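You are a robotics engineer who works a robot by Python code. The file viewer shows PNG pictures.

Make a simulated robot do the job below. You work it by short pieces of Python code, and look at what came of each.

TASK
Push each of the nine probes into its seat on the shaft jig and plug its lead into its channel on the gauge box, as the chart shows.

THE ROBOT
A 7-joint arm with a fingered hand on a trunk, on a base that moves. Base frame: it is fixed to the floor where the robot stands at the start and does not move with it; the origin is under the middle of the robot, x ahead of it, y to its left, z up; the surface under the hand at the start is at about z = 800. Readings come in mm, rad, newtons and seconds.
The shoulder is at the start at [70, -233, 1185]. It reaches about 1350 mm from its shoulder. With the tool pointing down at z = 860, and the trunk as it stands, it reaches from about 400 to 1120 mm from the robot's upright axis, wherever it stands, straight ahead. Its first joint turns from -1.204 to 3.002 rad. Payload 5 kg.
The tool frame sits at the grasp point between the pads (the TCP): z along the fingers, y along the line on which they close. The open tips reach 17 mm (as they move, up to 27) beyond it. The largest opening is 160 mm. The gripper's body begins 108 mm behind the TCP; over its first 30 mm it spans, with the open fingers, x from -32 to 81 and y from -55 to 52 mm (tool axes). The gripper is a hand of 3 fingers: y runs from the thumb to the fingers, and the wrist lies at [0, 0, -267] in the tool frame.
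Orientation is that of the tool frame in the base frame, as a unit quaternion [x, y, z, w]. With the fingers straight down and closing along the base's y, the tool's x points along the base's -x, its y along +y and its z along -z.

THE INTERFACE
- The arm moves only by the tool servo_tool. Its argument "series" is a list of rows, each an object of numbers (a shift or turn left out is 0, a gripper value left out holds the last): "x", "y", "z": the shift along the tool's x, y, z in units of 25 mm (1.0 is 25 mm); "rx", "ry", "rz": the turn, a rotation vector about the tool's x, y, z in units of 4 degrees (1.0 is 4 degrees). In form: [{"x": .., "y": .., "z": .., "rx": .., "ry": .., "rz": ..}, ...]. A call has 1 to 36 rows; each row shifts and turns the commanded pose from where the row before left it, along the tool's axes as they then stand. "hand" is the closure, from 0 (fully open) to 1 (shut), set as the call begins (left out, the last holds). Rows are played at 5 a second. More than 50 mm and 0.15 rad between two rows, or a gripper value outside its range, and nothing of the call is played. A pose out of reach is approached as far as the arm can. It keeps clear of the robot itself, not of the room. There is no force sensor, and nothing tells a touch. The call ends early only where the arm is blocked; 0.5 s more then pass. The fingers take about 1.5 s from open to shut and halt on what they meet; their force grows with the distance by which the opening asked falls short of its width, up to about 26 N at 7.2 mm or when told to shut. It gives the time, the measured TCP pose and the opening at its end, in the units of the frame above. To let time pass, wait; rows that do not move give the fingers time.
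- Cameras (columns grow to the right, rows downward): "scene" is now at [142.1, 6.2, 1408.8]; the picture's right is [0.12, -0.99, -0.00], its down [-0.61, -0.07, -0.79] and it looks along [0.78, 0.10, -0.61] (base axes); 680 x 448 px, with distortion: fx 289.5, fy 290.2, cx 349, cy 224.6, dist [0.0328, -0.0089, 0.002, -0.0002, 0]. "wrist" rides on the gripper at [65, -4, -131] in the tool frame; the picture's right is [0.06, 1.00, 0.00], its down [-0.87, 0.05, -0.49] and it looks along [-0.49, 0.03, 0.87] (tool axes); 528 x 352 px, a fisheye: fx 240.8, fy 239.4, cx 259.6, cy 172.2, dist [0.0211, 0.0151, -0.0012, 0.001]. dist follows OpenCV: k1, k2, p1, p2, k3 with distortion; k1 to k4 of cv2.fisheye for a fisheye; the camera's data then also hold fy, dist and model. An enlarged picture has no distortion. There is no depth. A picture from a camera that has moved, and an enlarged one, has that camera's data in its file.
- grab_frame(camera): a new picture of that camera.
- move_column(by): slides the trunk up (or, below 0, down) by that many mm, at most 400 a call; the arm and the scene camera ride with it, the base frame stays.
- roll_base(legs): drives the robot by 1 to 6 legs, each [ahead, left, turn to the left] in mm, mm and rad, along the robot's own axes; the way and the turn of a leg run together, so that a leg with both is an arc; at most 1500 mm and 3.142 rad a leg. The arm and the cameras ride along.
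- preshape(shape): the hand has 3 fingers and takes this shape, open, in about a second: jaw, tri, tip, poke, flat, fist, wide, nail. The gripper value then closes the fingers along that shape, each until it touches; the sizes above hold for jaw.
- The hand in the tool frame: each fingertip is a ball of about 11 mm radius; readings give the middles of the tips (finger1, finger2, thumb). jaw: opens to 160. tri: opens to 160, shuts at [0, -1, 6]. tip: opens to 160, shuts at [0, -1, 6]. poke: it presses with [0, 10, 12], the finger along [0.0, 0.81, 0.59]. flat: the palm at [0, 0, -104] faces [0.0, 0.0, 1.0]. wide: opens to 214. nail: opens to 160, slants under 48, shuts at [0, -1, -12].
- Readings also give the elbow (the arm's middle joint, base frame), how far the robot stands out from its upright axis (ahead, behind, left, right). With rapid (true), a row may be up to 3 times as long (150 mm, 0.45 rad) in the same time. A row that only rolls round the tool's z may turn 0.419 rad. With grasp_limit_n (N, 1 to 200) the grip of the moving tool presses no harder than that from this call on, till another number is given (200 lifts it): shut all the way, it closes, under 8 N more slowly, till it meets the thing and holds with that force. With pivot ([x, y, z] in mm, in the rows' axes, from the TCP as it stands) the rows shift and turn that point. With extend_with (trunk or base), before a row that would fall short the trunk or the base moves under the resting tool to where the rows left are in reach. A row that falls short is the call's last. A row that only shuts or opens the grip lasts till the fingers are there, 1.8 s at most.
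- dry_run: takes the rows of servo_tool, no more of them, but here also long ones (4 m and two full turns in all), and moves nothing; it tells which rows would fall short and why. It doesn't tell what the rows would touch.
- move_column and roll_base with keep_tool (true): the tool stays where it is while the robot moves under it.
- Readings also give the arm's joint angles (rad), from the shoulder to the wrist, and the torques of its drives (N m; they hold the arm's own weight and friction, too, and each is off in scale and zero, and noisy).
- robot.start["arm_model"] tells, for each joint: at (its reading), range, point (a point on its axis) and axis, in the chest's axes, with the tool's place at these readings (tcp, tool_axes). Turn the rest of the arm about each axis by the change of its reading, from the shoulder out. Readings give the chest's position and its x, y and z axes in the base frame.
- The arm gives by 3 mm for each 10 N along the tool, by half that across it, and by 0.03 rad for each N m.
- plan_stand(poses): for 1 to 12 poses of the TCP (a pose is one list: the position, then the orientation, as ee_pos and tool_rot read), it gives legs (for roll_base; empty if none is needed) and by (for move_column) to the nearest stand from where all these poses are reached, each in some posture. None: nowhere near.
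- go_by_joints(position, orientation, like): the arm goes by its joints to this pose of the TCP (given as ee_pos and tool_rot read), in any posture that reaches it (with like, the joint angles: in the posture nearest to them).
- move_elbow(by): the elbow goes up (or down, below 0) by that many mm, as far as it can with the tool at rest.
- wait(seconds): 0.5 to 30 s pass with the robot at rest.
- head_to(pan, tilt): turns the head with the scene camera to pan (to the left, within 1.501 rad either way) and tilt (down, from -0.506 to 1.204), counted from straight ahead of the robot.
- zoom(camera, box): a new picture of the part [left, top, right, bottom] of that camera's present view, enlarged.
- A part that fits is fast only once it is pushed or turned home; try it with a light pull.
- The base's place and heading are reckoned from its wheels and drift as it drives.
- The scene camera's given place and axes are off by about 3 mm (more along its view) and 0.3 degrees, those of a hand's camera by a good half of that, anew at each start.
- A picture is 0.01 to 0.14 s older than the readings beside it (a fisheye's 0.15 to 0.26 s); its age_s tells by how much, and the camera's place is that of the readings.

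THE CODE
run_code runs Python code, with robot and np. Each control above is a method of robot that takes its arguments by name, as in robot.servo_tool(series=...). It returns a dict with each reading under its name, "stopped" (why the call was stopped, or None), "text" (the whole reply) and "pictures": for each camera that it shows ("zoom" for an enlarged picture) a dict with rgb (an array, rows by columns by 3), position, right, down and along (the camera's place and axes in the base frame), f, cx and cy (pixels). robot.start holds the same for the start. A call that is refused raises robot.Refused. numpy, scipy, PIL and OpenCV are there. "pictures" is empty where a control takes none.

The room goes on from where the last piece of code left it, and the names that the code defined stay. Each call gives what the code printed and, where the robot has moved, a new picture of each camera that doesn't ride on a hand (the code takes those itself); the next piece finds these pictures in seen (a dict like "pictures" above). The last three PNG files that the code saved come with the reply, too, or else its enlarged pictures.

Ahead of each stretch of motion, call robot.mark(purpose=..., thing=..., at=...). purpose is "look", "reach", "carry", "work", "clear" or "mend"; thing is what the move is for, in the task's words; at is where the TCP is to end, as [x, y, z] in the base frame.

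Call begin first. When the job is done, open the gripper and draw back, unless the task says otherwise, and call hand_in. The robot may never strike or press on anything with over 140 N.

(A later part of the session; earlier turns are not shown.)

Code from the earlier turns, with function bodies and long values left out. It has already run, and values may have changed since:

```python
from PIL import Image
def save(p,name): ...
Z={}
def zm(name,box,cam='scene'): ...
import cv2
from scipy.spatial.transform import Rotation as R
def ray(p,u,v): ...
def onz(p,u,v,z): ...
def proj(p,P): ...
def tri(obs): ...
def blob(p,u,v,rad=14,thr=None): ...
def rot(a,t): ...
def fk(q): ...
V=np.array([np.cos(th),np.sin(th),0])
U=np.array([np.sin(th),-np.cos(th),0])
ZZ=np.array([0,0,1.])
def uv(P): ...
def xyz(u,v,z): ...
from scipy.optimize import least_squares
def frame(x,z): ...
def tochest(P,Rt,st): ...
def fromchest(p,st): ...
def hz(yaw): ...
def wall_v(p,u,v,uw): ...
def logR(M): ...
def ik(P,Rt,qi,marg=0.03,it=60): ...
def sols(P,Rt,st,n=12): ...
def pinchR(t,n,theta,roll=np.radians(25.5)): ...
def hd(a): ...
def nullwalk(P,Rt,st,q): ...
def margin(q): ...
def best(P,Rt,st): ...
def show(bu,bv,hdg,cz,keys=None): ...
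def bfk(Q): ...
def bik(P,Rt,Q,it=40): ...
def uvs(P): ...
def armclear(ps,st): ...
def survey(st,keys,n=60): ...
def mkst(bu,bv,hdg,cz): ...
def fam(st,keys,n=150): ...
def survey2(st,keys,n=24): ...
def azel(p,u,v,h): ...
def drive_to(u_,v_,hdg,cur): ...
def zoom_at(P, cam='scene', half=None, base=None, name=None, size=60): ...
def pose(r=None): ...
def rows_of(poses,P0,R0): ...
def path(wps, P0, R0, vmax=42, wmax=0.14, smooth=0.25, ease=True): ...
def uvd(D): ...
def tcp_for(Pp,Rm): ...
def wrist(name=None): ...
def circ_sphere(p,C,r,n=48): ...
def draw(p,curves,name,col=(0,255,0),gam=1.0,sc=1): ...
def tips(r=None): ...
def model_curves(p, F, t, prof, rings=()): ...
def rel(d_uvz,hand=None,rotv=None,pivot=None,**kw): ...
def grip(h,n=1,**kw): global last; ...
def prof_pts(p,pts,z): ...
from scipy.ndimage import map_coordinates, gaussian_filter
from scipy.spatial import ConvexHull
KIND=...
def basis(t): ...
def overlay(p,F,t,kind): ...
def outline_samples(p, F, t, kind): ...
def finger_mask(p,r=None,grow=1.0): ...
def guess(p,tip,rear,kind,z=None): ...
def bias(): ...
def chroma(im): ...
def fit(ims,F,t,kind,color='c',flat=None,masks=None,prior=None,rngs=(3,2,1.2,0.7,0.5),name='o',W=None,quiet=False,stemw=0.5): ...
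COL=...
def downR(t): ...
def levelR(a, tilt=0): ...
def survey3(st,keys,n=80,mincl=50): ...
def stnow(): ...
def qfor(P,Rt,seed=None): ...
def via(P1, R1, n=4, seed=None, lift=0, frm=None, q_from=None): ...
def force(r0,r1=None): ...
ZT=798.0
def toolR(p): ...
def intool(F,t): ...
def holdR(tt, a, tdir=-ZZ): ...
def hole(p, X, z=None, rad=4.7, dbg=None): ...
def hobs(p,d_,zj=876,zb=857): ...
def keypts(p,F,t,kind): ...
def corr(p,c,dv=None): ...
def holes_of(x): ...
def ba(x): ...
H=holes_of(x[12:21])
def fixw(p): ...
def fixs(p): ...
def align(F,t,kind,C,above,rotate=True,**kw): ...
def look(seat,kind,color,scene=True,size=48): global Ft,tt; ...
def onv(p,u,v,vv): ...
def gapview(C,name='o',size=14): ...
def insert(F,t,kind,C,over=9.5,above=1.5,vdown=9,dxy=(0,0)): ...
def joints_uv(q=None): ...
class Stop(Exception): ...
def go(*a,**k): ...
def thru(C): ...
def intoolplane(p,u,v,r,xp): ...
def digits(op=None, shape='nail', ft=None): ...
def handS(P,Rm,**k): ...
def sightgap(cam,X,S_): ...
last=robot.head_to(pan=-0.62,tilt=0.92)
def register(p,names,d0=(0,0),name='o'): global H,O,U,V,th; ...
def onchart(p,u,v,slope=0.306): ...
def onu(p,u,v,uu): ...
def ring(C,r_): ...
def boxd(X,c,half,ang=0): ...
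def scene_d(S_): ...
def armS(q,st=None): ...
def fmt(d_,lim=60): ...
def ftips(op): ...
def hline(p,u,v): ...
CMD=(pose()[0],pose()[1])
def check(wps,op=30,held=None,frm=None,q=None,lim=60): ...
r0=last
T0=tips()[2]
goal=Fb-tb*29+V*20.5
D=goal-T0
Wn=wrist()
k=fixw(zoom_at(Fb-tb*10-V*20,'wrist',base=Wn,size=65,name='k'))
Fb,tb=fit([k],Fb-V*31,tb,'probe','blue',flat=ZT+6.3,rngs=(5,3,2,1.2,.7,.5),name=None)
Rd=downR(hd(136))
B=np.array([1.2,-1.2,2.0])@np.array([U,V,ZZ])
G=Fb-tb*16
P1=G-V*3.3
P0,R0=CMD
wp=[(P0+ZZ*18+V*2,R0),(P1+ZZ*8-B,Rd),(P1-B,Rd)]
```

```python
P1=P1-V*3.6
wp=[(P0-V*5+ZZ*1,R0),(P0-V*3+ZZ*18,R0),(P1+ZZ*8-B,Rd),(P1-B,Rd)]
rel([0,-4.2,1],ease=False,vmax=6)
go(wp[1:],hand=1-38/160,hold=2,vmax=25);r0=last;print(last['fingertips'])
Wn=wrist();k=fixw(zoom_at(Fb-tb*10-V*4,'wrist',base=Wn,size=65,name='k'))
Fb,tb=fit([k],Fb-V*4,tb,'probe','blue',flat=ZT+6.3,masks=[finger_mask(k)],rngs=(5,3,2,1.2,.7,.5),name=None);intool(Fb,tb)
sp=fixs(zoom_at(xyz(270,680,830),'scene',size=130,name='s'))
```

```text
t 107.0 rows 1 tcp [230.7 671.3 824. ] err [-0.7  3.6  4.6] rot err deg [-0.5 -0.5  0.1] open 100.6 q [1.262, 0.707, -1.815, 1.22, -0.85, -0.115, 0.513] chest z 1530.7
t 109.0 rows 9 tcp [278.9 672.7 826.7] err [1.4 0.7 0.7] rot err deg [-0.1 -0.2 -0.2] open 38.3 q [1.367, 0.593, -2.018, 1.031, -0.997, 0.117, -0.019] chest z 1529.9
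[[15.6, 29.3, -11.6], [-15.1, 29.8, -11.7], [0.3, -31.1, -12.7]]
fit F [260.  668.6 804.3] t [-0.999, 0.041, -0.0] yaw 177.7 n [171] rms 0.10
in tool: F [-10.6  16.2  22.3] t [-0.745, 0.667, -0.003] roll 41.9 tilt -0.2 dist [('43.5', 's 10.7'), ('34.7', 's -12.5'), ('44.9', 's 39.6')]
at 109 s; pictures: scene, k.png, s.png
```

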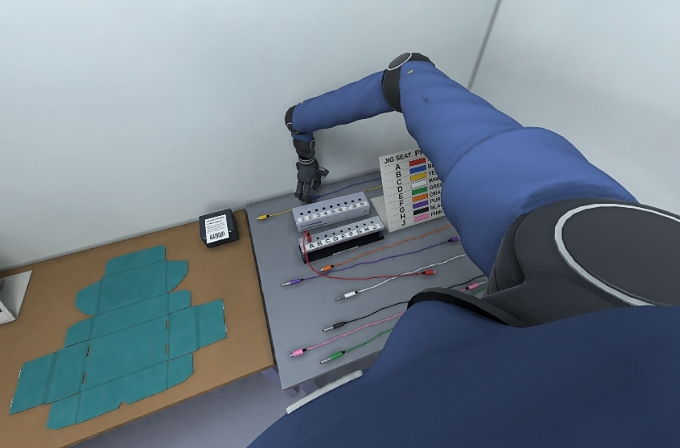

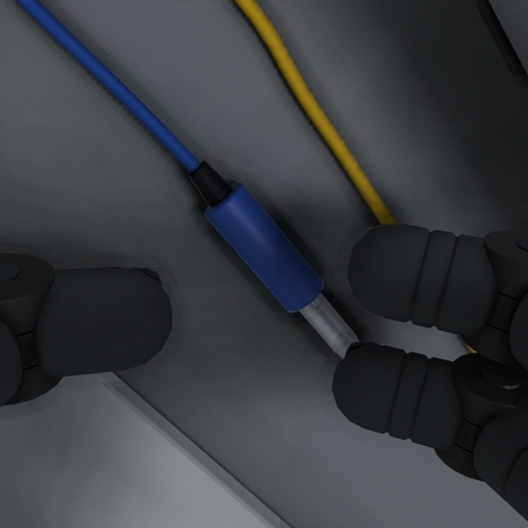

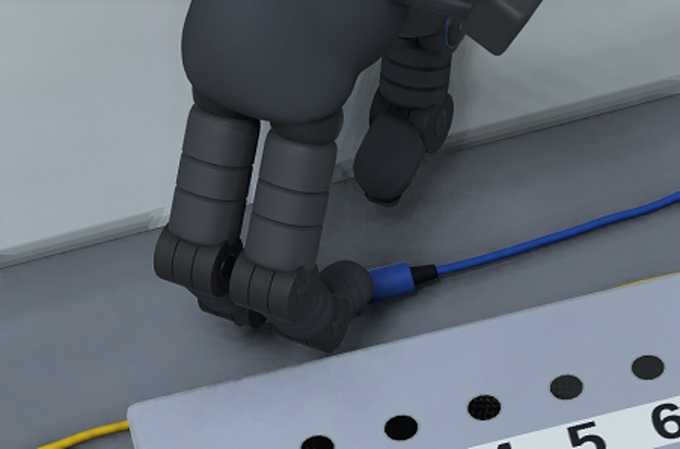

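```python
B=bias();Rd2=rot(U,np.radians(-2.3))@Rd
P1=xyz(270.5,665.8,799.3);print(fmt(scene_d(handS(P1,Rd2,op=38))))
go([(P1+ZZ*15-B,Rd2),(P1-B,Rd2)],vmax=9);print(force(r0))
grip(1.0,n=5,grasp_limit_n=5);print(force(r0))
P0,R0=CMD
go([(P0+hd(136)*15+ZZ*1,Rd)],vmax=8,hold=2);print(force(r0),last['fingertips'])
Wn=wrist();P,Rm=pose();k=fixw(zoom_at(P-Rm[:,0]*12,'wrist',base=Wn,size=55,name='k'))
Fb,tb=fit([k],P+Rm@np.array([-12,0,-5]),-Rm[:,0],'probe','blue',masks=[finger_mask(k)],rngs=(6,4,3,2,1.2,.7,.5));intool(Fb,tb)
```

```text
{'table': 1, 'wall': 8, 'box': -1}
t 110.3 rows 5 tcp [268.5 667.2 799.7] err [-0.6  2.1  1.1] rot err deg [ 0.   0.4 -0.4] open 38.0 q [1.328, 0.543, -2.019, 0.939, -1.009, 0.175, -0.047] chest z 1529.4
[-1.1  2.1  3.1]
t 112.3 open 8.9 [[14.7, 10.2, -12.2], [-15.4, 14.2, -11.8], [-0.2, -20.0, -13.1]] tcp [270.8 666.1 799.4] tq [53.53, 1.87, 11.67, -2.16, 0.03, -0.2, 0.48] None
[-0.7 -1.1  4.2]
t 114.3 rows 6 tcp [258.2 676.8 800.9] err [-0.1  1.3  1.3] rot err deg [ 0.1 -0.1 -0.2] open 4.9 q [1.328, 0.543, -2.012, 0.958, -0.981, 0.127, -0.031] chest z 1529.7
[ 1.  -1.   1.7] [[14.1, 8.1, -11.8], [-15.3, 13.2, -12.6], [-0.5, -18.7, -13.0]]
fit F [252.7 681.9 804.1] t [-0.875, 0.484, 0.016] yaw 151.0 n [140] rms 0.07
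in tool: F [-7.4  0.2 -3.2] t [-0.965, 0.263, -0.015] roll 15.2 tilt -0.9 dist [('16.0', 's 18.6'), ('14.0', 's -11.1'), ('19.2', 's 11.5')]
at 114 s; pictures: scene, k.png, o.png
```

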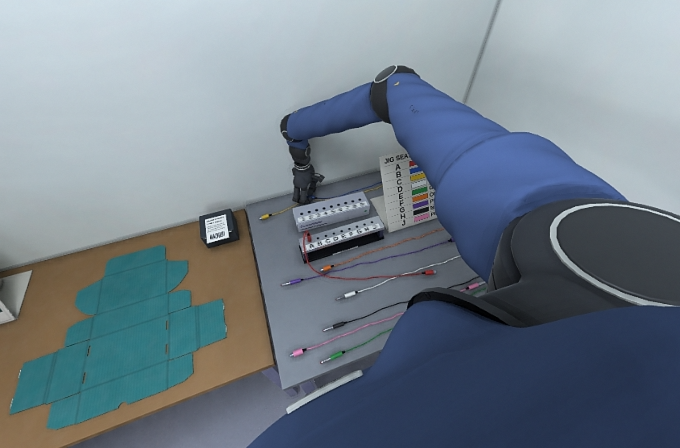

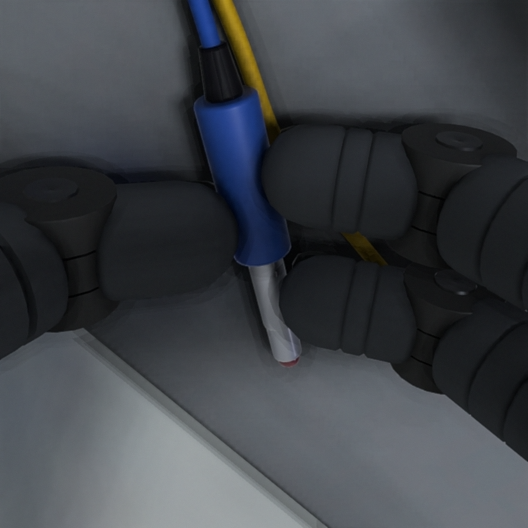

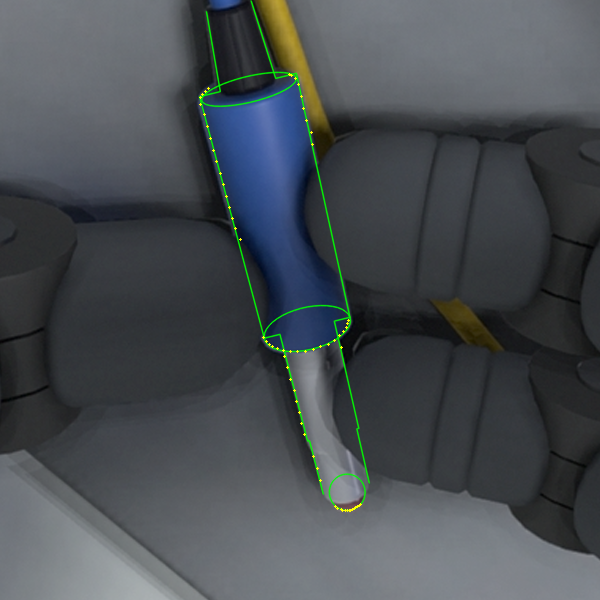

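```python
B=bias();Rd=downR(hd(139));P1=Fb-tb*27.5;P1[2]=799.3;print(uv(P1),fmt(scene_d(handS(P1,Rd,op=28))))
rel([0,0,-1.5],hand=1-30/160,ease=False,grasp_limit_n=12,hold=2);print(force(r0),last['fingertips'])
go([(P1+V*2-B,Rd)],vmax=8,hold=2);print(force(r0),last['fingertips'])
Wn=wrist('w');P,Rm=pose();k=fixw(zoom_at(P-Rm[:,0]*12,'wrist',base=Wn,size=55,name='k'))
Fb,tb=fit([k],Fb,tb,'probe','blue',flat=ZT+6.3,masks=[finger_mask(k)],rngs=(6,4,3,2,1.2,.7,.5),name=None);intool(Fb,tb)
```

```text
[276.7 668.6 799.3] {'table': 2, 'wall': 6, 'box': -1}
t 115.4 rows 3 tcp [259.4 675.2 798.3] err [ 1.1 -0.3  0.2] rot err deg [ 0.1 -0.4 -0.4] open 30.4 q [1.326, 0.545, -2.011, 0.96, -0.977, 0.122, -0.026] chest z 1529.7
[ 0.5 -4.   3.5] [[15.3, 27.6, -14.2], [-15.1, 26.3, -11.8], [-0.1, -27.5, -13.5]]
t 117.3 rows 6 tcp [276.4 668.9 802.5] err [-0.4 -0.3  4.5] rot err deg [ 0.1  0.5 -0.5] open 31.3 q [1.333, 0.567, -2.023, 0.977, -0.974, 0.138, -0.084] chest z 1529.7
[-3.7 -2.4 10.9] [[15.5, 27.3, -10.8], [-15.1, 26.3, -11.8], [0.0, -26.4, -12.9]]
fit F [251.8 681.2 804.3] t [-0.915, 0.404, 0.0] yaw 156.2 n [176] rms 0.06
in tool: F [-26.6   7.1  -1.8] t [-0.953, 0.303, 0.0] roll 17.6 tilt 0.0 dist [('33.2', 's 34.0'), ('24.0', 's 5.1'), ('26.3', 's 35.5')]
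at 117 s; pictures: scene, w.png, k.png
```

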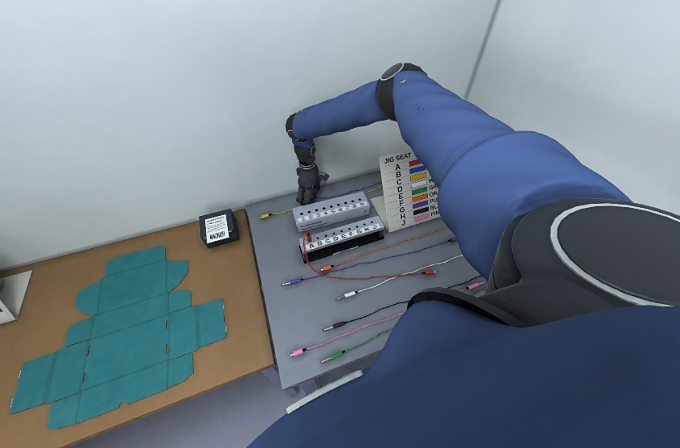

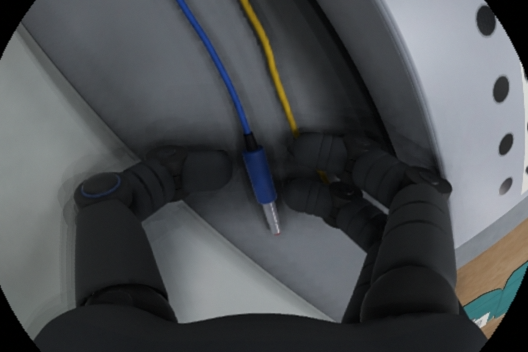

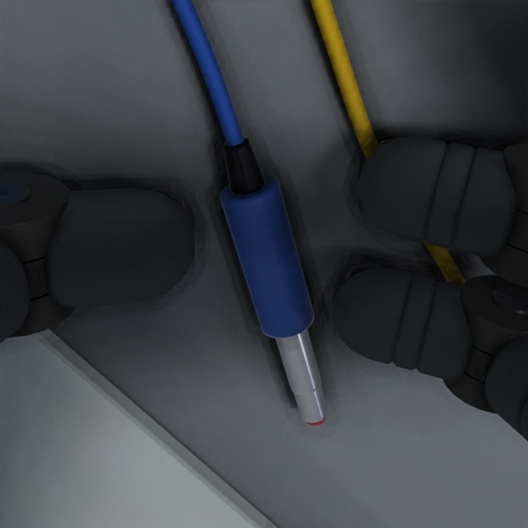

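```python
rel([-1.3,3.6,0],ease=False,vmax=6,hold=1);print(force(r0),last['fingertips'])
grip(1.0,n=5,grasp_limit_n=5);print(force(r0))
robot.mark(purpose='carry',thing='blue probe',at=(H['B']+ZZ*31).round().tolist())
rel([-2,2,30],vmax=9,hold=1);print(last['fingertips'])
Wn=wrist('w');P,Rm=pose();k=fixw(zoom_at(P-Rm[:,0]*22,'wrist',base=Wn,size=55,name='k'))
Fb,tb=fit([k],P+Rm@np.array([-27,-1,-5]),-Rm[:,0],'probe','blue',masks=[finger_mask(k)],rngs=(6,4,3,2,1.2,.7,.5));Ft,tt=intool(Fb,tb)
```

```text
t 118.1 rows 2 tcp [275.6 672.4 800.8] err [ 0.1 -0.4  2.8] rot err deg [ 0.   0.4 -0.3] open 30.2 q [1.332, 0.564, -2.023, 0.969, -0.974, 0.14, -0.089] chest z 1529.7
[-1.3 -4.   6.8] [[15.0, 24.8, -11.5], [-15.1, 26.3, -11.8], [0.0, -26.4, -12.9]]
t 120.3 open 13.7 [[15.3, 20.8, -13.2], [-15.2, 11.9, -12.0], [-0.6, -17.1, -13.9]] tcp [274.8 673.2 799.5] tq [53.37, 3.1, 12.25, -1.8, 0.13, -0.29, 0.48] None
[-0.7 -1.7  4.5]
t 121.8 rows 6 tcp [273.7 674.2 828.9] err [ 0.2 -0.6  0.9] rot err deg [ 0.2 -0.  -0.3] open 10.1 q [1.367, 0.588, -2.011, 1.023, -1.002, 0.12, -0.075] chest z 1530.7
[[15.2, 19.4, -12.8], [-15.2, 11.9, -12.0], [0.3, -15.8, -14.4]]
fit F [258.7 694.2 831.1] t [-0.621, 0.783, 0.039] yaw 128.4 n [150] rms 0.05
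in tool: F [-24.5  -5.1  -2.1] t [-0.983, -0.178, -0.036] roll -10.3 tilt -2.1 dist [('21.0', 's 43.0'), ('18.3', 's 11.8'), ('19.9', 's 22.0')]
at 122 s; pictures: scene, w.png, k.png, o.png
```

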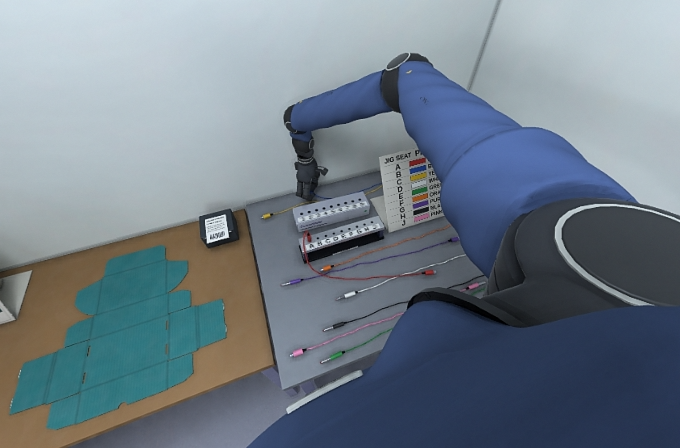

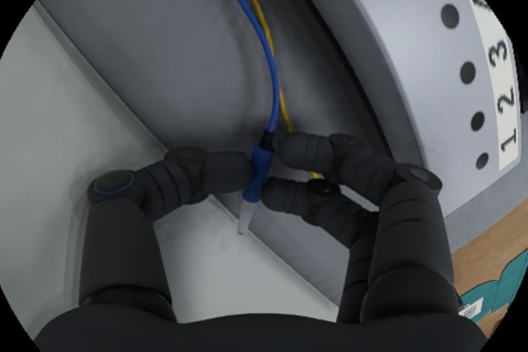

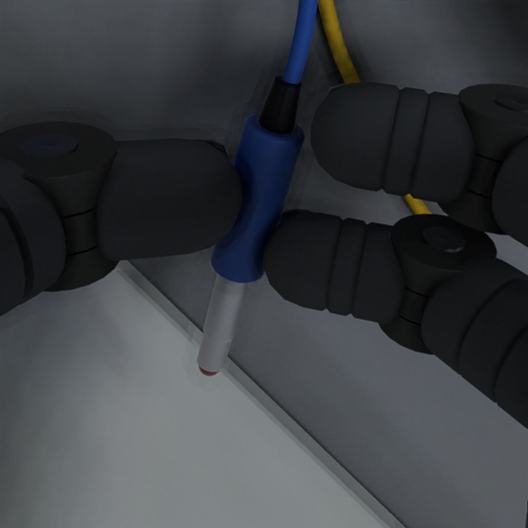

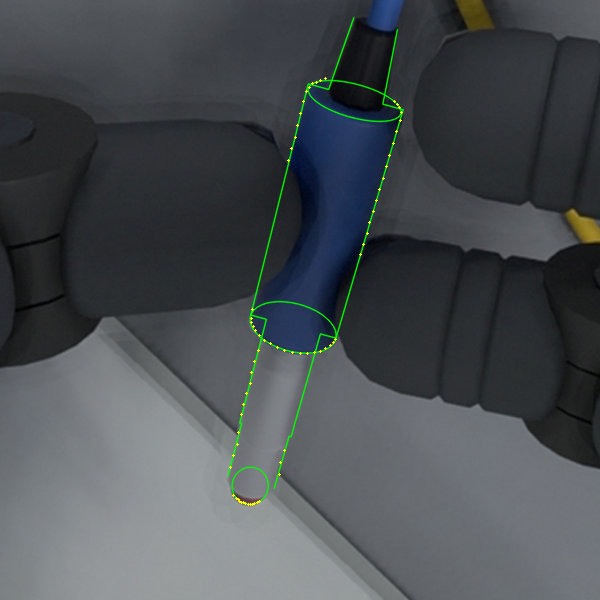

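```python
def pitchR(a,pitch): # tool z heading a, raised 'pitch' degrees from straight down; x on the upper, forward side
    k_=np.radians(pitch);return frame(hd(a)*np.cos(k_)+ZZ*np.sin(k_),hd(a)*np.sin(k_)-ZZ*np.cos(k_))
tt2=np.array([-1,-0.1,-0.04]);tt2/=np.linalg.norm(tt2);Ft2=np.array([-25,-2.5,-5])
Ri=holdR(tt2,133);PB=H['B']+ZZ*(33+24)-Ri@Ft2
wp=[(xyz(276,670,900),downR(hd(139))),(xyz(290,620,1020),pitchR(-75,0)),(xyz(330,520,1100),pitchR(-135,3)),(xyz(380,410,1100),pitchR(-185,22)),(xyz(345,390,1065),pitchR(145,60)),(xyz(255,405,1000),Ri),(PB,Ri)]
check(wp,op=5,held=(Ft2,tt2));go(wp,dry=True)
```

```text
rows 33 hand {'table': 45, 'wall': 5, 'box': 25, 'jig': 22} arm {'table': 96, 'wall': 17, 'side': 62, 'jig': 118} joint margin 0.06 q end [0.71, 1.05, -1.97, 1.79, 1.16, 0.05, 2.46] elbow [ 722.  137. 1289.]
dry 34 every row is in reach
fingertips at the last pose, as now bent (base frame): [[916.0, 210.0, 974.0], [914.0, 214.0, 943.0], [889.0, 230.0, 955.0]]
at 122 s; pictures: scene
```

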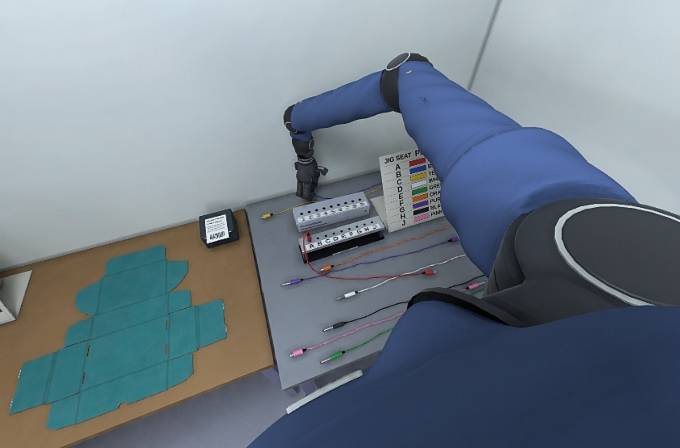

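```python
wp=[(xyz(276,670,900),downR(hd(139))),(xyz(288,620,1020),pitchR(-75,0)),(xyz(315,525,1100),pitchR(-135,3)),(xyz(345,420,1100),pitchR(-185,24)),(xyz(320,395,1065),pitchR(143,64)),(xyz(275,400,1020),Ri)]
go(wp,hand=1.0,grasp_limit_n=12,hold=1);print(last['fingertips'],uv(last['elbow']))
Wn=wrist('w');zm('arm',[245,140,445,290])
```

```text
t 129.1 rows 34 tcp [ 275.8  399.8 1019.8] err [ 0.8 -0.2 -0.2] rot err deg [0.2 0.2 0.2] open 4.8 q [0.841, 1.19, -2.098, 1.939, 1.166, 0.061, 2.449] chest z 1528.0
[[14.9, 15.1, -12.6], [-14.7, 10.8, -10.9], [-0.5, -15.2, -13.6]] [ 762.7  118.6 1356.7]
at 129 s; pictures: scene, w.png, arm.png
```

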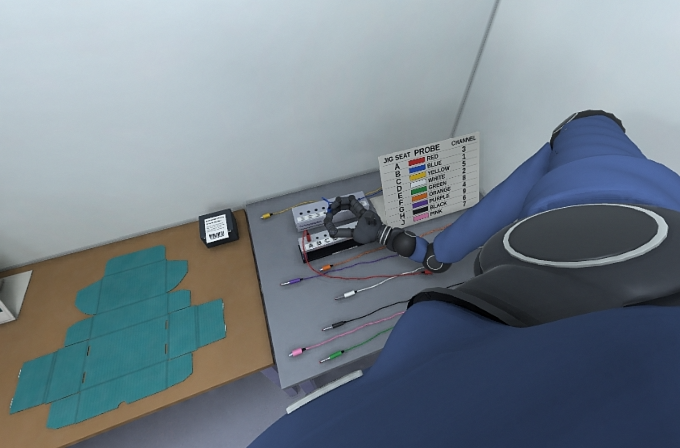

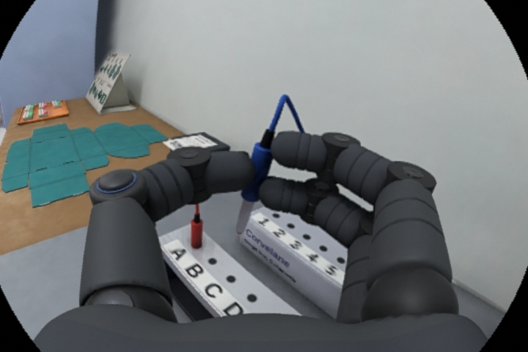

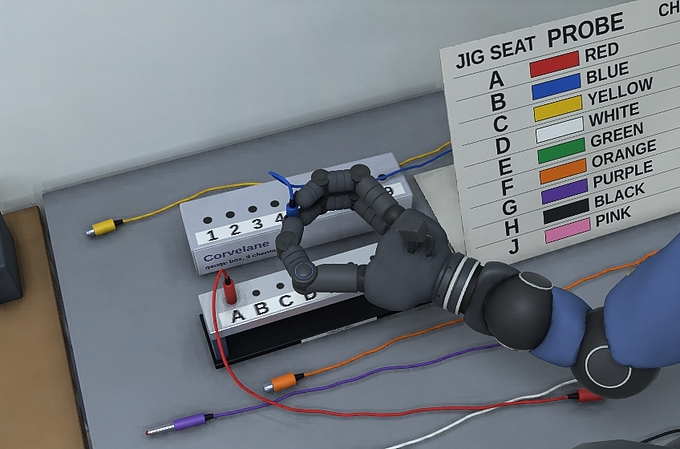

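```python
def look(seat,kind,color,scene=True,size=48,rngs=(2,1.2,0.7,0.5),smask=None,quiet=False,inhole=False):
    global Ft,tt
    P,Rm=pose();Wn=wrist();K=KIND[kind];F=P+Rm@Ft;t=Rm@tt
    kB=fixw(zoom_at(F+t*(4 if kind=='probe' else -4),'wrist',base=Wn,size=size));ims=[kB];ms=[finger_mask(kB)]
    if scene:
        sB=fixs(zoom_at(F-t*8,'scene',size=62));ims.append(sB);ms.append(finger_mask(sB));Z['ls']=sB
    C=None
    if seat:
        h=hole(kB,H[seat],rad=4.7 if kind=='probe' else 5.8);C=h[0]
    F,t=fit(ims,F,t,kind,color,masks=ms,rngs=rngs,prior=thru(C) if inhole else None);Ft,tt=intool(F,t)
    if seat: print('tip',uv(F+t*K['tip']),'hole',uv(h[0]),'r %.2f q %.2f'%h[1:],'tip-hole',uvd(F+t*K['tip']-h[0]))
    Z['lw']=kB;return F,t,C
def finger_mask(p,r=None,grow=0.7):
    r=r or last;P,Rm=pose(r);m=np.zeros(p['rgb'].shape[:2],np.uint8);dep=np.full(m.shape,1e9,np.float32)
    for s_ in digits(ft=r['fingertips']):
        C=P+Rm@s_[:3]
        if (C-p['position'])@p['along']<30: continue
        mm=np.zeros_like(m);cv2.fillConvexPoly(mm,np.clip(circ_sphere(p,C,s_[3]+grow,24),-3000,3000).astype(np.int32),1)
        dep[mm>0]=np.minimum(dep[mm>0],np.linalg.norm(C-p['position'])-8)
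    return dep
Ft=np.array([-24.5,-5,-4.5]);tt=np.array([-0.98,-0.2,-0.04]);tt/=np.linalg.norm(tt)
F,t,C=look(None,'probe','blue',rngs=(4,3,2,1.2,.7,.5))
```

```text
fit F [277.7 398.  993.3] t [-0.071, -0.087, -0.994] yaw -129.4 n [142, 41] rms 0.06
in tool: F [-26.3  -2.4  -3.7] t [-0.977, -0.205, -0.055] roll -11.8 tilt -3.2 dist [('14.2', 's 43.3'), ('13.2', 's 13.6'), ('21.0', 's 22.0')]
at 129 s; pictures: o.png
```

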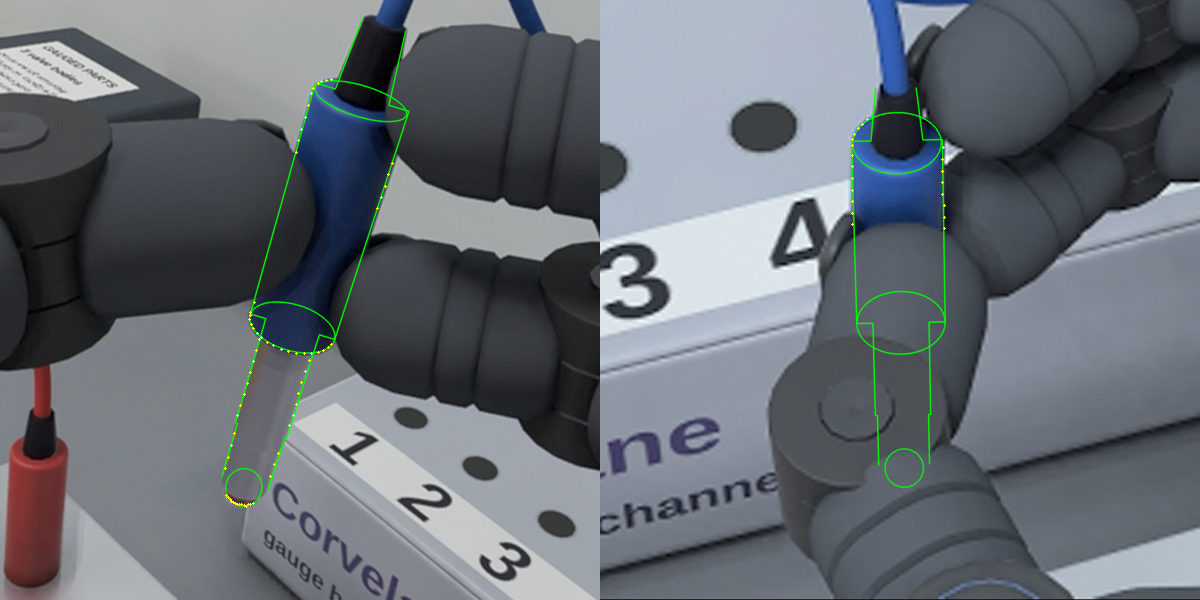

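```python
def hover(seat,kind,a,above=4,pre=(),**kw):
    Ri=holdR(tt,a);P1=H[seat]+ZZ*(KIND[kind]['tip']+above)-Ri@Ft-BI
    return list(pre)+[(P1+ZZ*22,Ri),(P1,Ri)]
BI=bias()*0.5+uvd([0,0,0])+0.5*(-0.5*U-1.2*V+1.8*ZZ)
wp=hover('B','probe',132);check(wp,op=5)
go(wp,vmax=22,hold=2);r0=last
F,t,C=look('B','probe','blue')
```

```text
rows 4 hand {'jig': 38} arm {'table': 69, 'jig': 114} joint margin 0.21 q end [0.75, 0.99, -2.08, 1.74, 1.26, 0.02, 2.37] elbow [ 700.  155. 1275.]
t 130.8 rows 8 tcp [224.7 412.3 939.2] err [-0.6 -0.4  1.2] rot err deg [ 0.1 -0.3 -0.2] open 4.8 q [0.695, 1.011, -1.984, 1.749, 1.216, 0.042, 2.342] chest z 1529.2
fit F [228.9 414.3 911.3] t [0.011, -0.007, -1.0] yaw -31.9 n [131, 22] rms 0.09
in tool: F [-28.1  -1.4  -3. ] t [-0.976, -0.204, -0.073] roll -11.8 tilt -4.2 dist [('14.9', 's 44.6'), ('12.9', 's 14.9'), ('22.8', 's 23.3')]
tip [229.3 414.1 878.3] hole [232.2 411.9 875.4] r 5.23 q 0.73 tip-hole [-2.9  2.2  2.9]
at 131 s; pictures: scene, o.png
```

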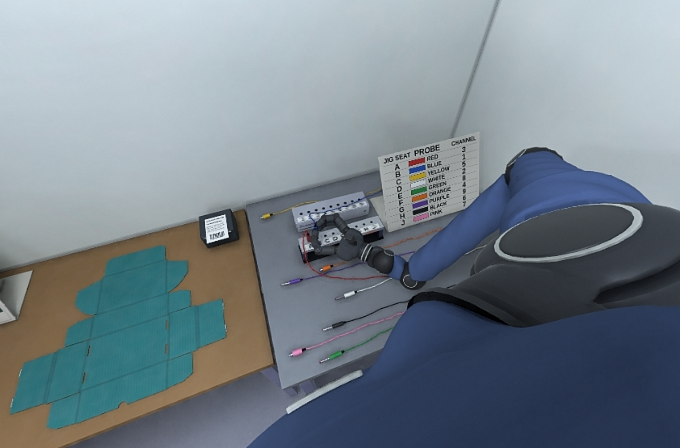

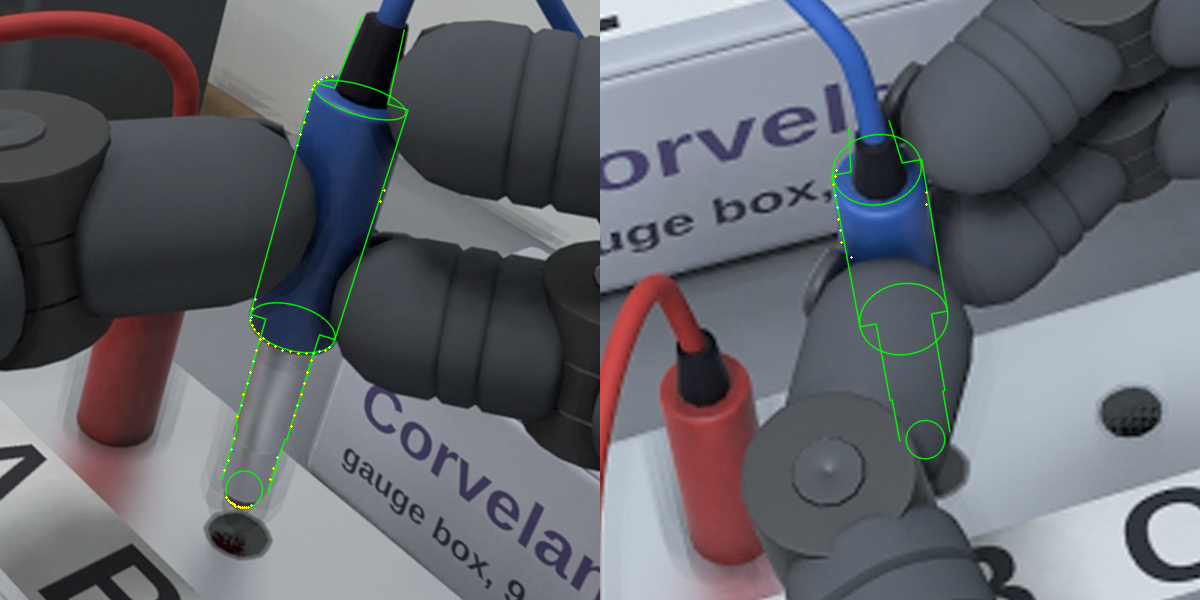

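```python
def regcam(p,names,sig=1.6,quiet=False,mask=None):
    obs=[]
    for c_ in names:
        px=proj(p,H[c_])[0];H_,W_=p['rgb'].shape[:2];mg=6*p['f']/np.linalg.norm(H[c_]-p['position'])
        if not(mg<px[0]<W_-mg and mg<px[1]<H_-mg): continue
        if mask is not None and mask[int(px[1]),int(px[0])]<1e8: continue
        C,r_,q_=hole(p,H[c_],rad=4.7 if c_.isalpha() else 5.8)
        if q_>0.5 and 4.2<r_<7: obs.append((c_,proj(p,C)[0],q_))
    if not obs: print('no holes');return p
    def res(d_):
        p2=dict(p);p2['position']=p['position']+d_
        return np.concatenate([(proj(p2,H[c_])[0]-px)*q_**2/(p['f']/np.linalg.norm(H[c_]-p['position']))/0.1 for c_,px,q_ in obs]+[d_/sig])
    s_=least_squares(res,np.zeros(3),loss='soft_l1',f_scale=2);p=dict(p);p['position']=p['position']+s_.x;p['shift']=s_.x
    if not quiet: print('  reg',[o[0] for o in obs],'shift',uvd(s_.x),'max res %.1f'%np.abs(s_.fun[:-3]).max())
    return p
_os=outline_samples
def outline_samples(p,F,t,kind):
    S_=_os(p,F,t,kind);K=KIND[kind];a_,b_=basis(t);d_=p['position']-(F-t*K['L']);d_/=np.linalg.norm(d_)
    if d_@t<-0.3:
        r_=K['prof'][-2][1];ex=[]
        for an in np.linspace(0,2*np.pi,40,endpoint=False):
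            e_=a_*np.cos(an)+b_*np.sin(an)
            if e_@d_>0.05:
                X=F-t*K['L']+e_*r_;tg_=np.cross(t,e_);q=proj(p,[X,X+tg_*0.1,X+e_*0.1]);n=np.array([q[1,1]-q[0,1],q[0,0]-q[1,0]]);n/=np.linalg.norm(n);n*=-np.sign(n@(q[2]-q[0]))
                ex.append((K['L'],r_*np.cos(an),r_*np.sin(an),n[0],n[1],0))
        if ex: S_=np.r_[S_,np.array(ex)]
    return S_
SEATS='ABCDEFGHJ';CH='123456789'
def near(seat,n=2):
    row=SEATS if seat in SEATS else CH;i=row.index(seat);return row[max(0,i-n):i+n+1]
FILLED={'A'}
def look(seat,kind,color,rngs=(2.5,1.8,1.2,0.7,0.5),inhole=False,smask=None,Ws=1.6,use_seat=True,scene=True):
    global Ft,tt,LOOK
    P,Rm=pose();Wn=wrist();K=KIND[kind];F=P+Rm@Ft;t=Rm@tt
    free=lambda L_:[c_ for c_ in L_ if c_ not in FILLED and (use_seat or c_!=seat)]
    wide=fixw(zoom_at(H[seat]+ZZ*12,'wrist',base=Wn,size=70));wide=regcam(wide,free(near(seat)),mask=finger_mask(wide,grow=4))
    kB=fixw(zoom_at(F+t*(4 if kind=='probe' else -4),'wrist',base=Wn,size=46));mw=finger_mask(kB);sh=wide.get('shift',np.zeros(3));kB['position']=kB['position']+sh
    ims,ms,Wt=[kB],[mw],[1]
    if scene:
        sw=fixs(zoom_at(H[seat]+V*(60 if seat in SEATS else 0),'scene',size=150));sw=regcam(sw,free(SEATS+CH),mask=finger_mask(sw,grow=7))
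        sB=fixs(zoom_at(F+sh-t*12,'scene',size=62));m=finger_mask(sB);sB['position']=sB['position']+sw.get('shift',0)
        if smask is not None: m=smask(sB,m)
        ims.append(sB);ms.append(m);Wt.append(Ws)
    F,t=fit(ims,F+sh,t,kind,color,masks=ms,rngs=rngs,W=Wt,prior=thru(H[seat]) if inhole else None);Ft,tt=intool(F-sh,t)
    print('tip-hole',uvd(F+t*K['tip']-H[seat]),'lean',np.degrees(uvd(t)[:2]));LOOK=(ims,ms,sh)
    return F,t,H[seat]
Ft=np.array([-26.3,-2.4,-3.7])
F,t,C=look('B','probe','blue')
```

```text
reg ['B', 'C', 'D'] shift [-3.2  0.8 -0.4] max res 0.6
  reg ['C', 'D', '1', '2', '3', '4', '5', '6', '7', '8'] shift [-0.1 -0.9  1. ] max res 1.1
fit F [227.2 413.2 912.7] t [-0.03, 0.046, -0.998] yaw 123.5 n [111, 54] rms 0.09
in tool: F [-26.1  -1.3  -5.2] t [-0.98, -0.2, -0.006] roll -11.5 tilt -0.3 dist [('10.9', 's 43.4'), ('11.1', 's 13.5'), ('20.6', 's 22.2')]
tip-hole [-3.2  2.3  4.3] lean [-1.7  2.6]
at 131 s; pictures: o.png
```

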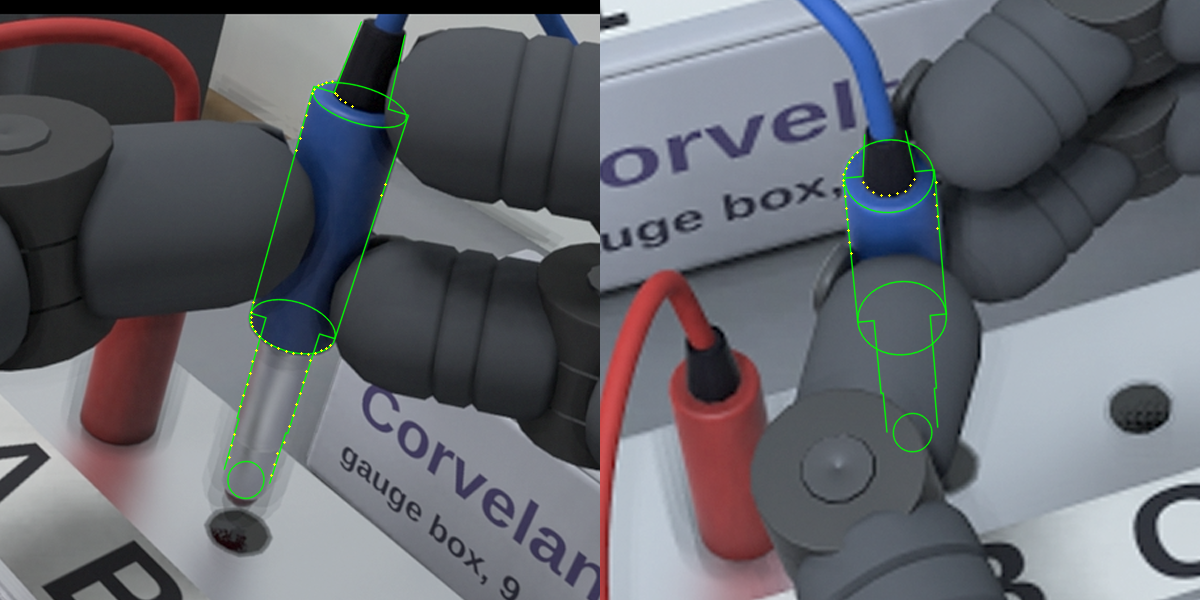

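```python
KIND['probe'].update(tip=33.7,prof=[(-30.3,3.7),(-19.5,3.7),(-19.5,4),(0,4),(0,6.3),(36,6.3),(36,3.6),(46,2.8)]);BC=30.9
def overlay(p,F,t,kind):
    K=KIND[kind];cs=model_curves(p,F,t,K['prof'],[(0,K['r']),(K['L']-K['fil']*.5,K['r']-K['fil']*.15)]+([(K['prof'][1])] if kind=='plug' else [(-30.3,3.7)]))
    if kind=='probe': cs.append(circ_sphere(p,F+t*BC,2.8))
    return cs
def outline_samples(p,F,t,kind):
    K=KIND[kind];a_,b_=basis(t);ang=np.linspace(0,2*np.pi,72,endpoint=False)
    pt=lambda x:tuple(map(float,proj(p,F-x[0]*t+x[1]*a_+x[2]*b_)[0]))
    def hullpts(rings,part,step):
        S_=np.array([(s,r_,x) for s,r_ in rings for x in ang])
        X=F-np.outer(S_[:,0],t)+S_[:,1:2]*(np.outer(np.cos(S_[:,2]),a_)+np.outer(np.sin(S_[:,2]),b_))
        px=proj(p,X);h=ConvexHull(px).vertices;res=[];acc=0
        for i,j in zip(h,np.roll(h,-1)):
            d_=px[j]-px[i];l=np.linalg.norm(d_)
            if l<1e-6: continue
            n=np.array([d_[1],-d_[0]])/l
            while acc<l:
                w=acc/l;Xi=X[i]*(1-w)+X[j]*w-F;res.append((-(Xi@t),Xi@a_,Xi@b_,n[0],n[1],part));acc+=step
            acc-=l
        return res,px[h].astype(np.float32)
    sc=p['f']/((F-p['position'])@p['along']);step=max(1.5,sc*0.7)
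    outside=lambda L_,hull,m=1.5:[x for x in L_ if cv2.pointPolygonTest(hull,pt(x),True)<-m]
    body,bh=hullpts([(0,K['r']),(K['L']-K['fil'],K['r']),(K['L']-K['fil']*.3,K['r']-K['fil']*.3),(K['L'],K['r']-K['fil'])],0,step)
    if kind=='probe':
        st_,sh=hullpts([(-19.5,4),(0,4)],1,step);s2,sh2=hullpts([(-30.3,3.7),(-19.5,3.7)],1,step)
        bl,_=hullpts([(-BC-2.8*np.sin(x),2.8*np.cos(x)) for x in np.linspace(-1.2,1.5,14)],2,step*0.45)
        st_=[x for x in st_ if -18.5<x[0]<-1]+[x for x in s2 if -29.5<x[0]<-20.5]+outside([x for x in bl if x[0]<-BC],sh2,0.8)
    else:
        st_,sh=hullpts(K['prof'][:4],1,step*0.7);st_=[x for x in st_ if x[0]<-1]
    _,rh=hullpts([(K['L'],K['prof'][-2][1]),K['rel']],3,step)
    d_=p['position']-(F-t*K['L']);d_/=np.linalg.norm(d_);behind=(p['position']-F)@t<0
    body=outside(body,rh) if behind else outside(body,sh);ex=[]
    if d_@t<-0.25:
        r_=K['prof'][-2][1]
        for an in np.linspace(0,2*np.pi,36,endpoint=False):
            e_=a_*np.cos(an)+b_*np.sin(an)
            if e_@d_>0.05:
                X=F-t*K['L']+e_*r_;q=proj(p,[X,X+np.cross(t,e_)*0.1,X+e_*0.1]);n=np.array([q[1,1]-q[0,1],q[0,0]-q[1,0]]);n/=np.linalg.norm(n);n*=-np.sign(n@(q[2]-q[0]))
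                ex.append((K['L'],r_*np.cos(an),r_*np.sin(an),n[0],n[1],4))
    return np.array(body+outside(st_,bh)+ex)
def fit(ims,F,t,kind,color='c',flat=None,masks=None,prior=None,rngs=(3,2,1.2,0.7,0.5),name='o',W=None,quiet=False,stemw=0.5):
    F=np.array(F,float);t=np.array(t,float);t/=np.linalg.norm(t);Fi,ti=F.copy(),t.copy();K=KIND[kind]
    G=[gaussian_filter(p['rgb'].astype(float),(0.7,0.7,0)) for p in ims];CH_=[chroma(g) for g in G];BM=[];RM=[]
    for k,p in enumerate(ims):
        ref=np.array(COL[color],float);L_=G[k].mean(-1)
        if color=='white': BM.append(L_/45)
        elif color=='black': BM.append(-L_/45)
        else:
            bg=chroma(np.array([[[110,116,124]]]))[0,0];c=chroma(ref[None,None])[0,0]-bg
            BM.append(np.clip(((CH_[k]-bg)@c)/(c@c),-0.1,0.9))
        RM.append(np.clip(CH_[k][...,0]-CH_[k][...,1],0,0.5)/0.5*0.6-L_/110)
    for rg in rngs:
        a_,b_=basis(t);obs=[]
        for k,p in enumerate(ims):
            S_=outline_samples(p,F,t,kind)
            if rg>1.3 and stemw<1: S_=S_[S_[:,5]!=1]
            if color=='black': S_=S_[S_[:,5]!=4]
            X=F-np.outer(S_[:,0],t)+np.outer(S_[:,1],a_)+np.outer(S_[:,2],b_);px=proj(p,X);n=S_[:,3:5];part=S_[:,5].astype(int)
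            sc=p['f']/((F-p['position'])@p['along']);m=max(2.5,rg*sc);ts=np.arange(-m-1,m+1.01,0.25)
            xs=px[:,None,0]+n[:,None,0]*ts;ys=px[:,None,1]+n[:,None,1]*ts
            smp=lambda A:map_coordinates(A,[ys,xs],order=1,mode='nearest');df=lambda A:A[:,:-8]-A[:,8:]
            b=df(smp(BM[k]));r_=df(smp(RM[k]));l=df(smp(G[k].mean(-1)))/45;mx=df(smp(G[k].max(-1)))/60;pp=part[:,None]
            if color in('white','black'): b=np.maximum(b,-0.35*b)
            g=np.where(pp==0,b,np.where(pp==2,r_,np.where(pp==4,mx,np.abs(l))))
            g=g*np.exp(-0.5*(ts[4:-4]/(1.5*m))**2);j=g.argmax(1);gm=g.max(1);off=ts[4:-4][j]
            H_,W_=G[k].shape[:2];ok=(gm>0.1)&(j>0)&(j<g.shape[1]-1)&(px[:,0]>3)&(px[:,0]<W_-4)&(px[:,1]>3)&(px[:,1]<H_-4)
            if masks and masks[k] is not None:
                ok&=masks[k][np.clip(px[:,1].astype(int),0,H_-1),np.clip(px[:,0].astype(int),0,W_-1)]>np.linalg.norm(X-p['position'],axis=1)-2
            w=np.clip(gm/0.3,0.2,1)*np.array([1,stemw,1.5,0.5,1])[part]*(W[k] if W else 1)
            obs.append((p,S_[ok],(px+n*off[:,None])[ok],w[ok],sc))
        def unpack(x):
            dR=R.from_rotvec(a_*x[3]/30+b_*x[4]/30).as_matrix();return F+x[:3],dR@t,dR@a_,dR@b_
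        def res(x):
            F2,t2,a2,b2=unpack(x);out=[];c_=0.4*rg+0.1
            for p,S_,q,w,sc in obs:
                if not len(S_): continue
                e=((proj(p,F2-np.outer(S_[:,0],t2)+np.outer(S_[:,1],a2)+np.outer(S_[:,2],b2))-q)*S_[:,3:5]).sum(1)/sc
                out.append(w*np.sign(e)*np.sqrt(np.log1p((e/c_)**2))*c_)
            out.append(0.02*(F2-Fi));out.append(0.02*30*(t2-ti))
            if flat is not None: out.append([30*(F2[2]-flat) if flat else 0,30*30*t2[2]])
            if prior is not None: out.append(prior(F2,t2))
            return np.concatenate(out)
        s=least_squares(res,np.zeros(5));F,t,_,_=unpack(s.x)
    tiles=[]
    if name:
      for p,S_,q,w,sc in obs:
        z_=(7.5 if kind=='probe' else 9)/sc;c=proj(p,F-t*(K['L']-K['tip'])/2)[0];M=np.array([[z_,0,250-c[0]*z_],[0,z_,280-c[1]*z_]])
        im=cv2.warpAffine((255*(p['rgb']/255.)**0.7).astype(np.uint8),M,(500,560),flags=cv2.INTER_CUBIC)
        for cv_ in overlay(p,F,t,kind): cv2.polylines(im,[np.round((cv_*z_+M[:,2])*16).astype(np.int32).reshape(-1,1,2)],False,(0,255,255) if color=='green' else (0,255,0),1,cv2.LINE_AA,4)
        for x in q[::2]: cv2.circle(im,tuple(np.round(x*z_+M[:,2]).astype(int).tolist()),1,(255,255,0) if color!='yellow' else (255,0,0),-1)
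        tiles.append(im)
      Image.fromarray(np.concatenate(tiles,1)).save(name+'.png')
    if not quiet: print('fit F',uv(F),'t',np.round(uvd(t),3).tolist(),'yaw %.1f'%np.degrees(np.arctan2(t@V,t@U)),'n',[len(o[1]) for o in obs],'ball',[int((o[1][:,5]==2).sum()) for o in obs],'rms %.2f'%np.sqrt(np.mean(s.fun**2)))
    return F,t
Ft=np.array([-26.3,-1.8,-4.2]);tt=np.array([-0.978,-0.203,-0.05]);tt/=np.linalg.norm(tt)
F,t,C=look('B','probe','blue')
ims,ms,sh=LOOK;Fw,tw_=fit(ims[:1],F,t,'probe','blue',masks=ms[:1],name=None,rngs=(1.2,.7,.5));print('wrist only',uvd(Fw+33.7*tw_-C))
Fr,tr=fit([ims[1]],H['A'],-ZZ,'probe','red',masks=[ms[1]],name='o2',rngs=(1.5,1,.6),prior=lambda F_,t_:np.r_[30*uvd(F_-H['A'])[:2],300*np.cross(t_,ZZ)]);print('red in A',uvd(Fr-H['A']))
```

```text
reg ['B', 'C', 'D'] shift [-3.1  0.8 -0.3] max res 0.6
  reg ['C', 'D', '1', '2', '3', '4', '5', '6', '7', '8'] shift [-0.1 -0.9  1. ] max res 1.1
fit F [227.4 412.7 912.7] t [-0.022, 0.038, -0.999] yaw 120.1 n [128, 53] ball [14, 0] rms 0.14
in tool: F [-26.1  -1.4  -5.7] t [-0.98, -0.199, -0.018] roll -11.5 tilt -1.0 dist [('11.1', 's 43.3'), ('11.1', 's 13.5'), ('20.4', 's 22.2')]
tip-hole [-2.7  1.6  3.6] lean [-1.3  2.2]
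fit F [226.8 413.6 912.2] t [-0.013, 0.021, -1.0] yaw 122.5 n [130] ball [15] rms 0.06
wrist only [-3.   2.   3.1]
fit F [199.1 412.7 875.6] t [0.0, -0.0, -1.0] yaw -10.8 n [94] ball [0] rms 0.09
red in A [-0.   0.   0.2]
at 131 s; pictures: o.png, o2.png
```

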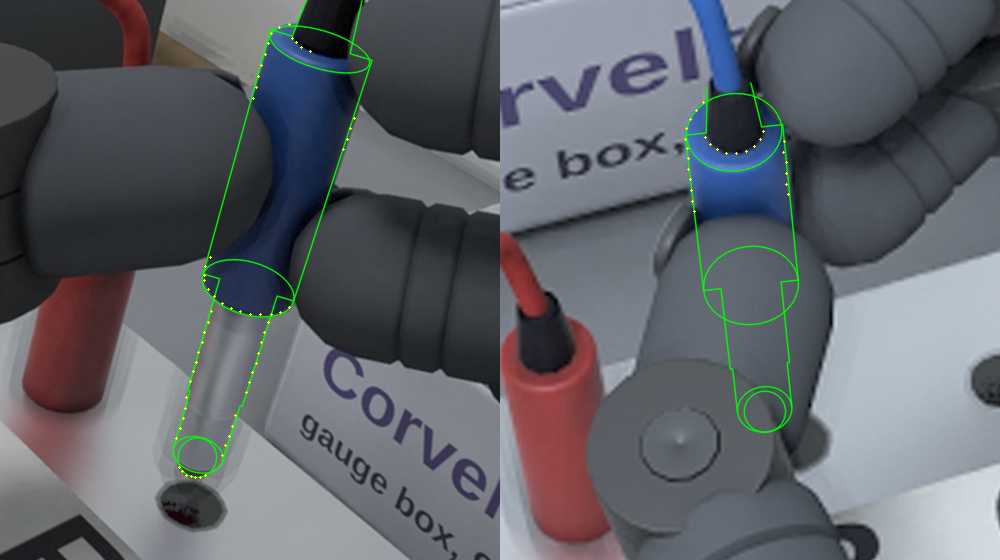

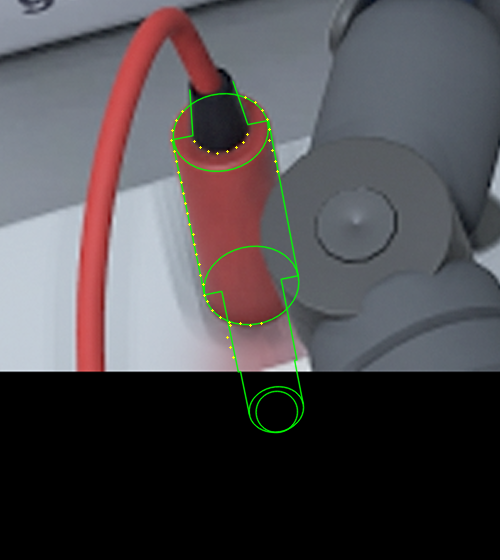

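```python
def align(F,t,kind,C,above,frac=1.0,**kw):
    tip=F+t*KIND[kind]['tip'];rv=np.cross(t,-ZZ)*frac;D=C+ZZ*above-tip;print('shift',uvd(D),'turn %.1f'%np.degrees(np.linalg.norm(rv)))
    return rel(uvd(D),rotv=rv,pivot=tip-LOOK[2],**kw)
align((F+Fw)/2,(t+tw_)/2,'probe',C,3.3,vmax=6,wmax=0.04,hold=2,ease=False,hand=1.0,grasp_limit_n=22);r0=last
F,t,C=look('B','probe','blue')
```

```text
shift [ 2.9 -1.8 -0.1] turn 2.0
t 131.5 rows 3 tcp [229.2 412.6 938.5] err [ 2.  -0.1  0.7] rot err deg [ 0.  -0.  -0.3] open 3.9 q [0.707, 1.031, -1.988, 1.777, 1.178, 0.017, 2.344] chest z 1529.2
  reg ['B', 'C', 'D'] shift [-1.7  0.9 -0.2] max res 0.7
  reg ['C', 'D', '1', '2', '3', '4', '5', '6', '7', '8'] shift [-0.1 -1.   1.2] max res 1.0
fit F [231.3 412.5 912.5] t [0.007, 0.035, -0.999] yaw 79.3 n [93, 58] ball [9, 0] rms 0.15
in tool: F [-25.7  -3.   -3.9] t [-0.985, -0.171, -0.001] roll -9.9 tilt -0.0 dist [('14.0', 's 43.1'), ('13.7', 's 13.2'), ('17.5', 's 23.6')]
tip-hole [2.2 1.3 3.3] lean [0.4 2. ]
at 132 s; pictures: scene, o.png
```

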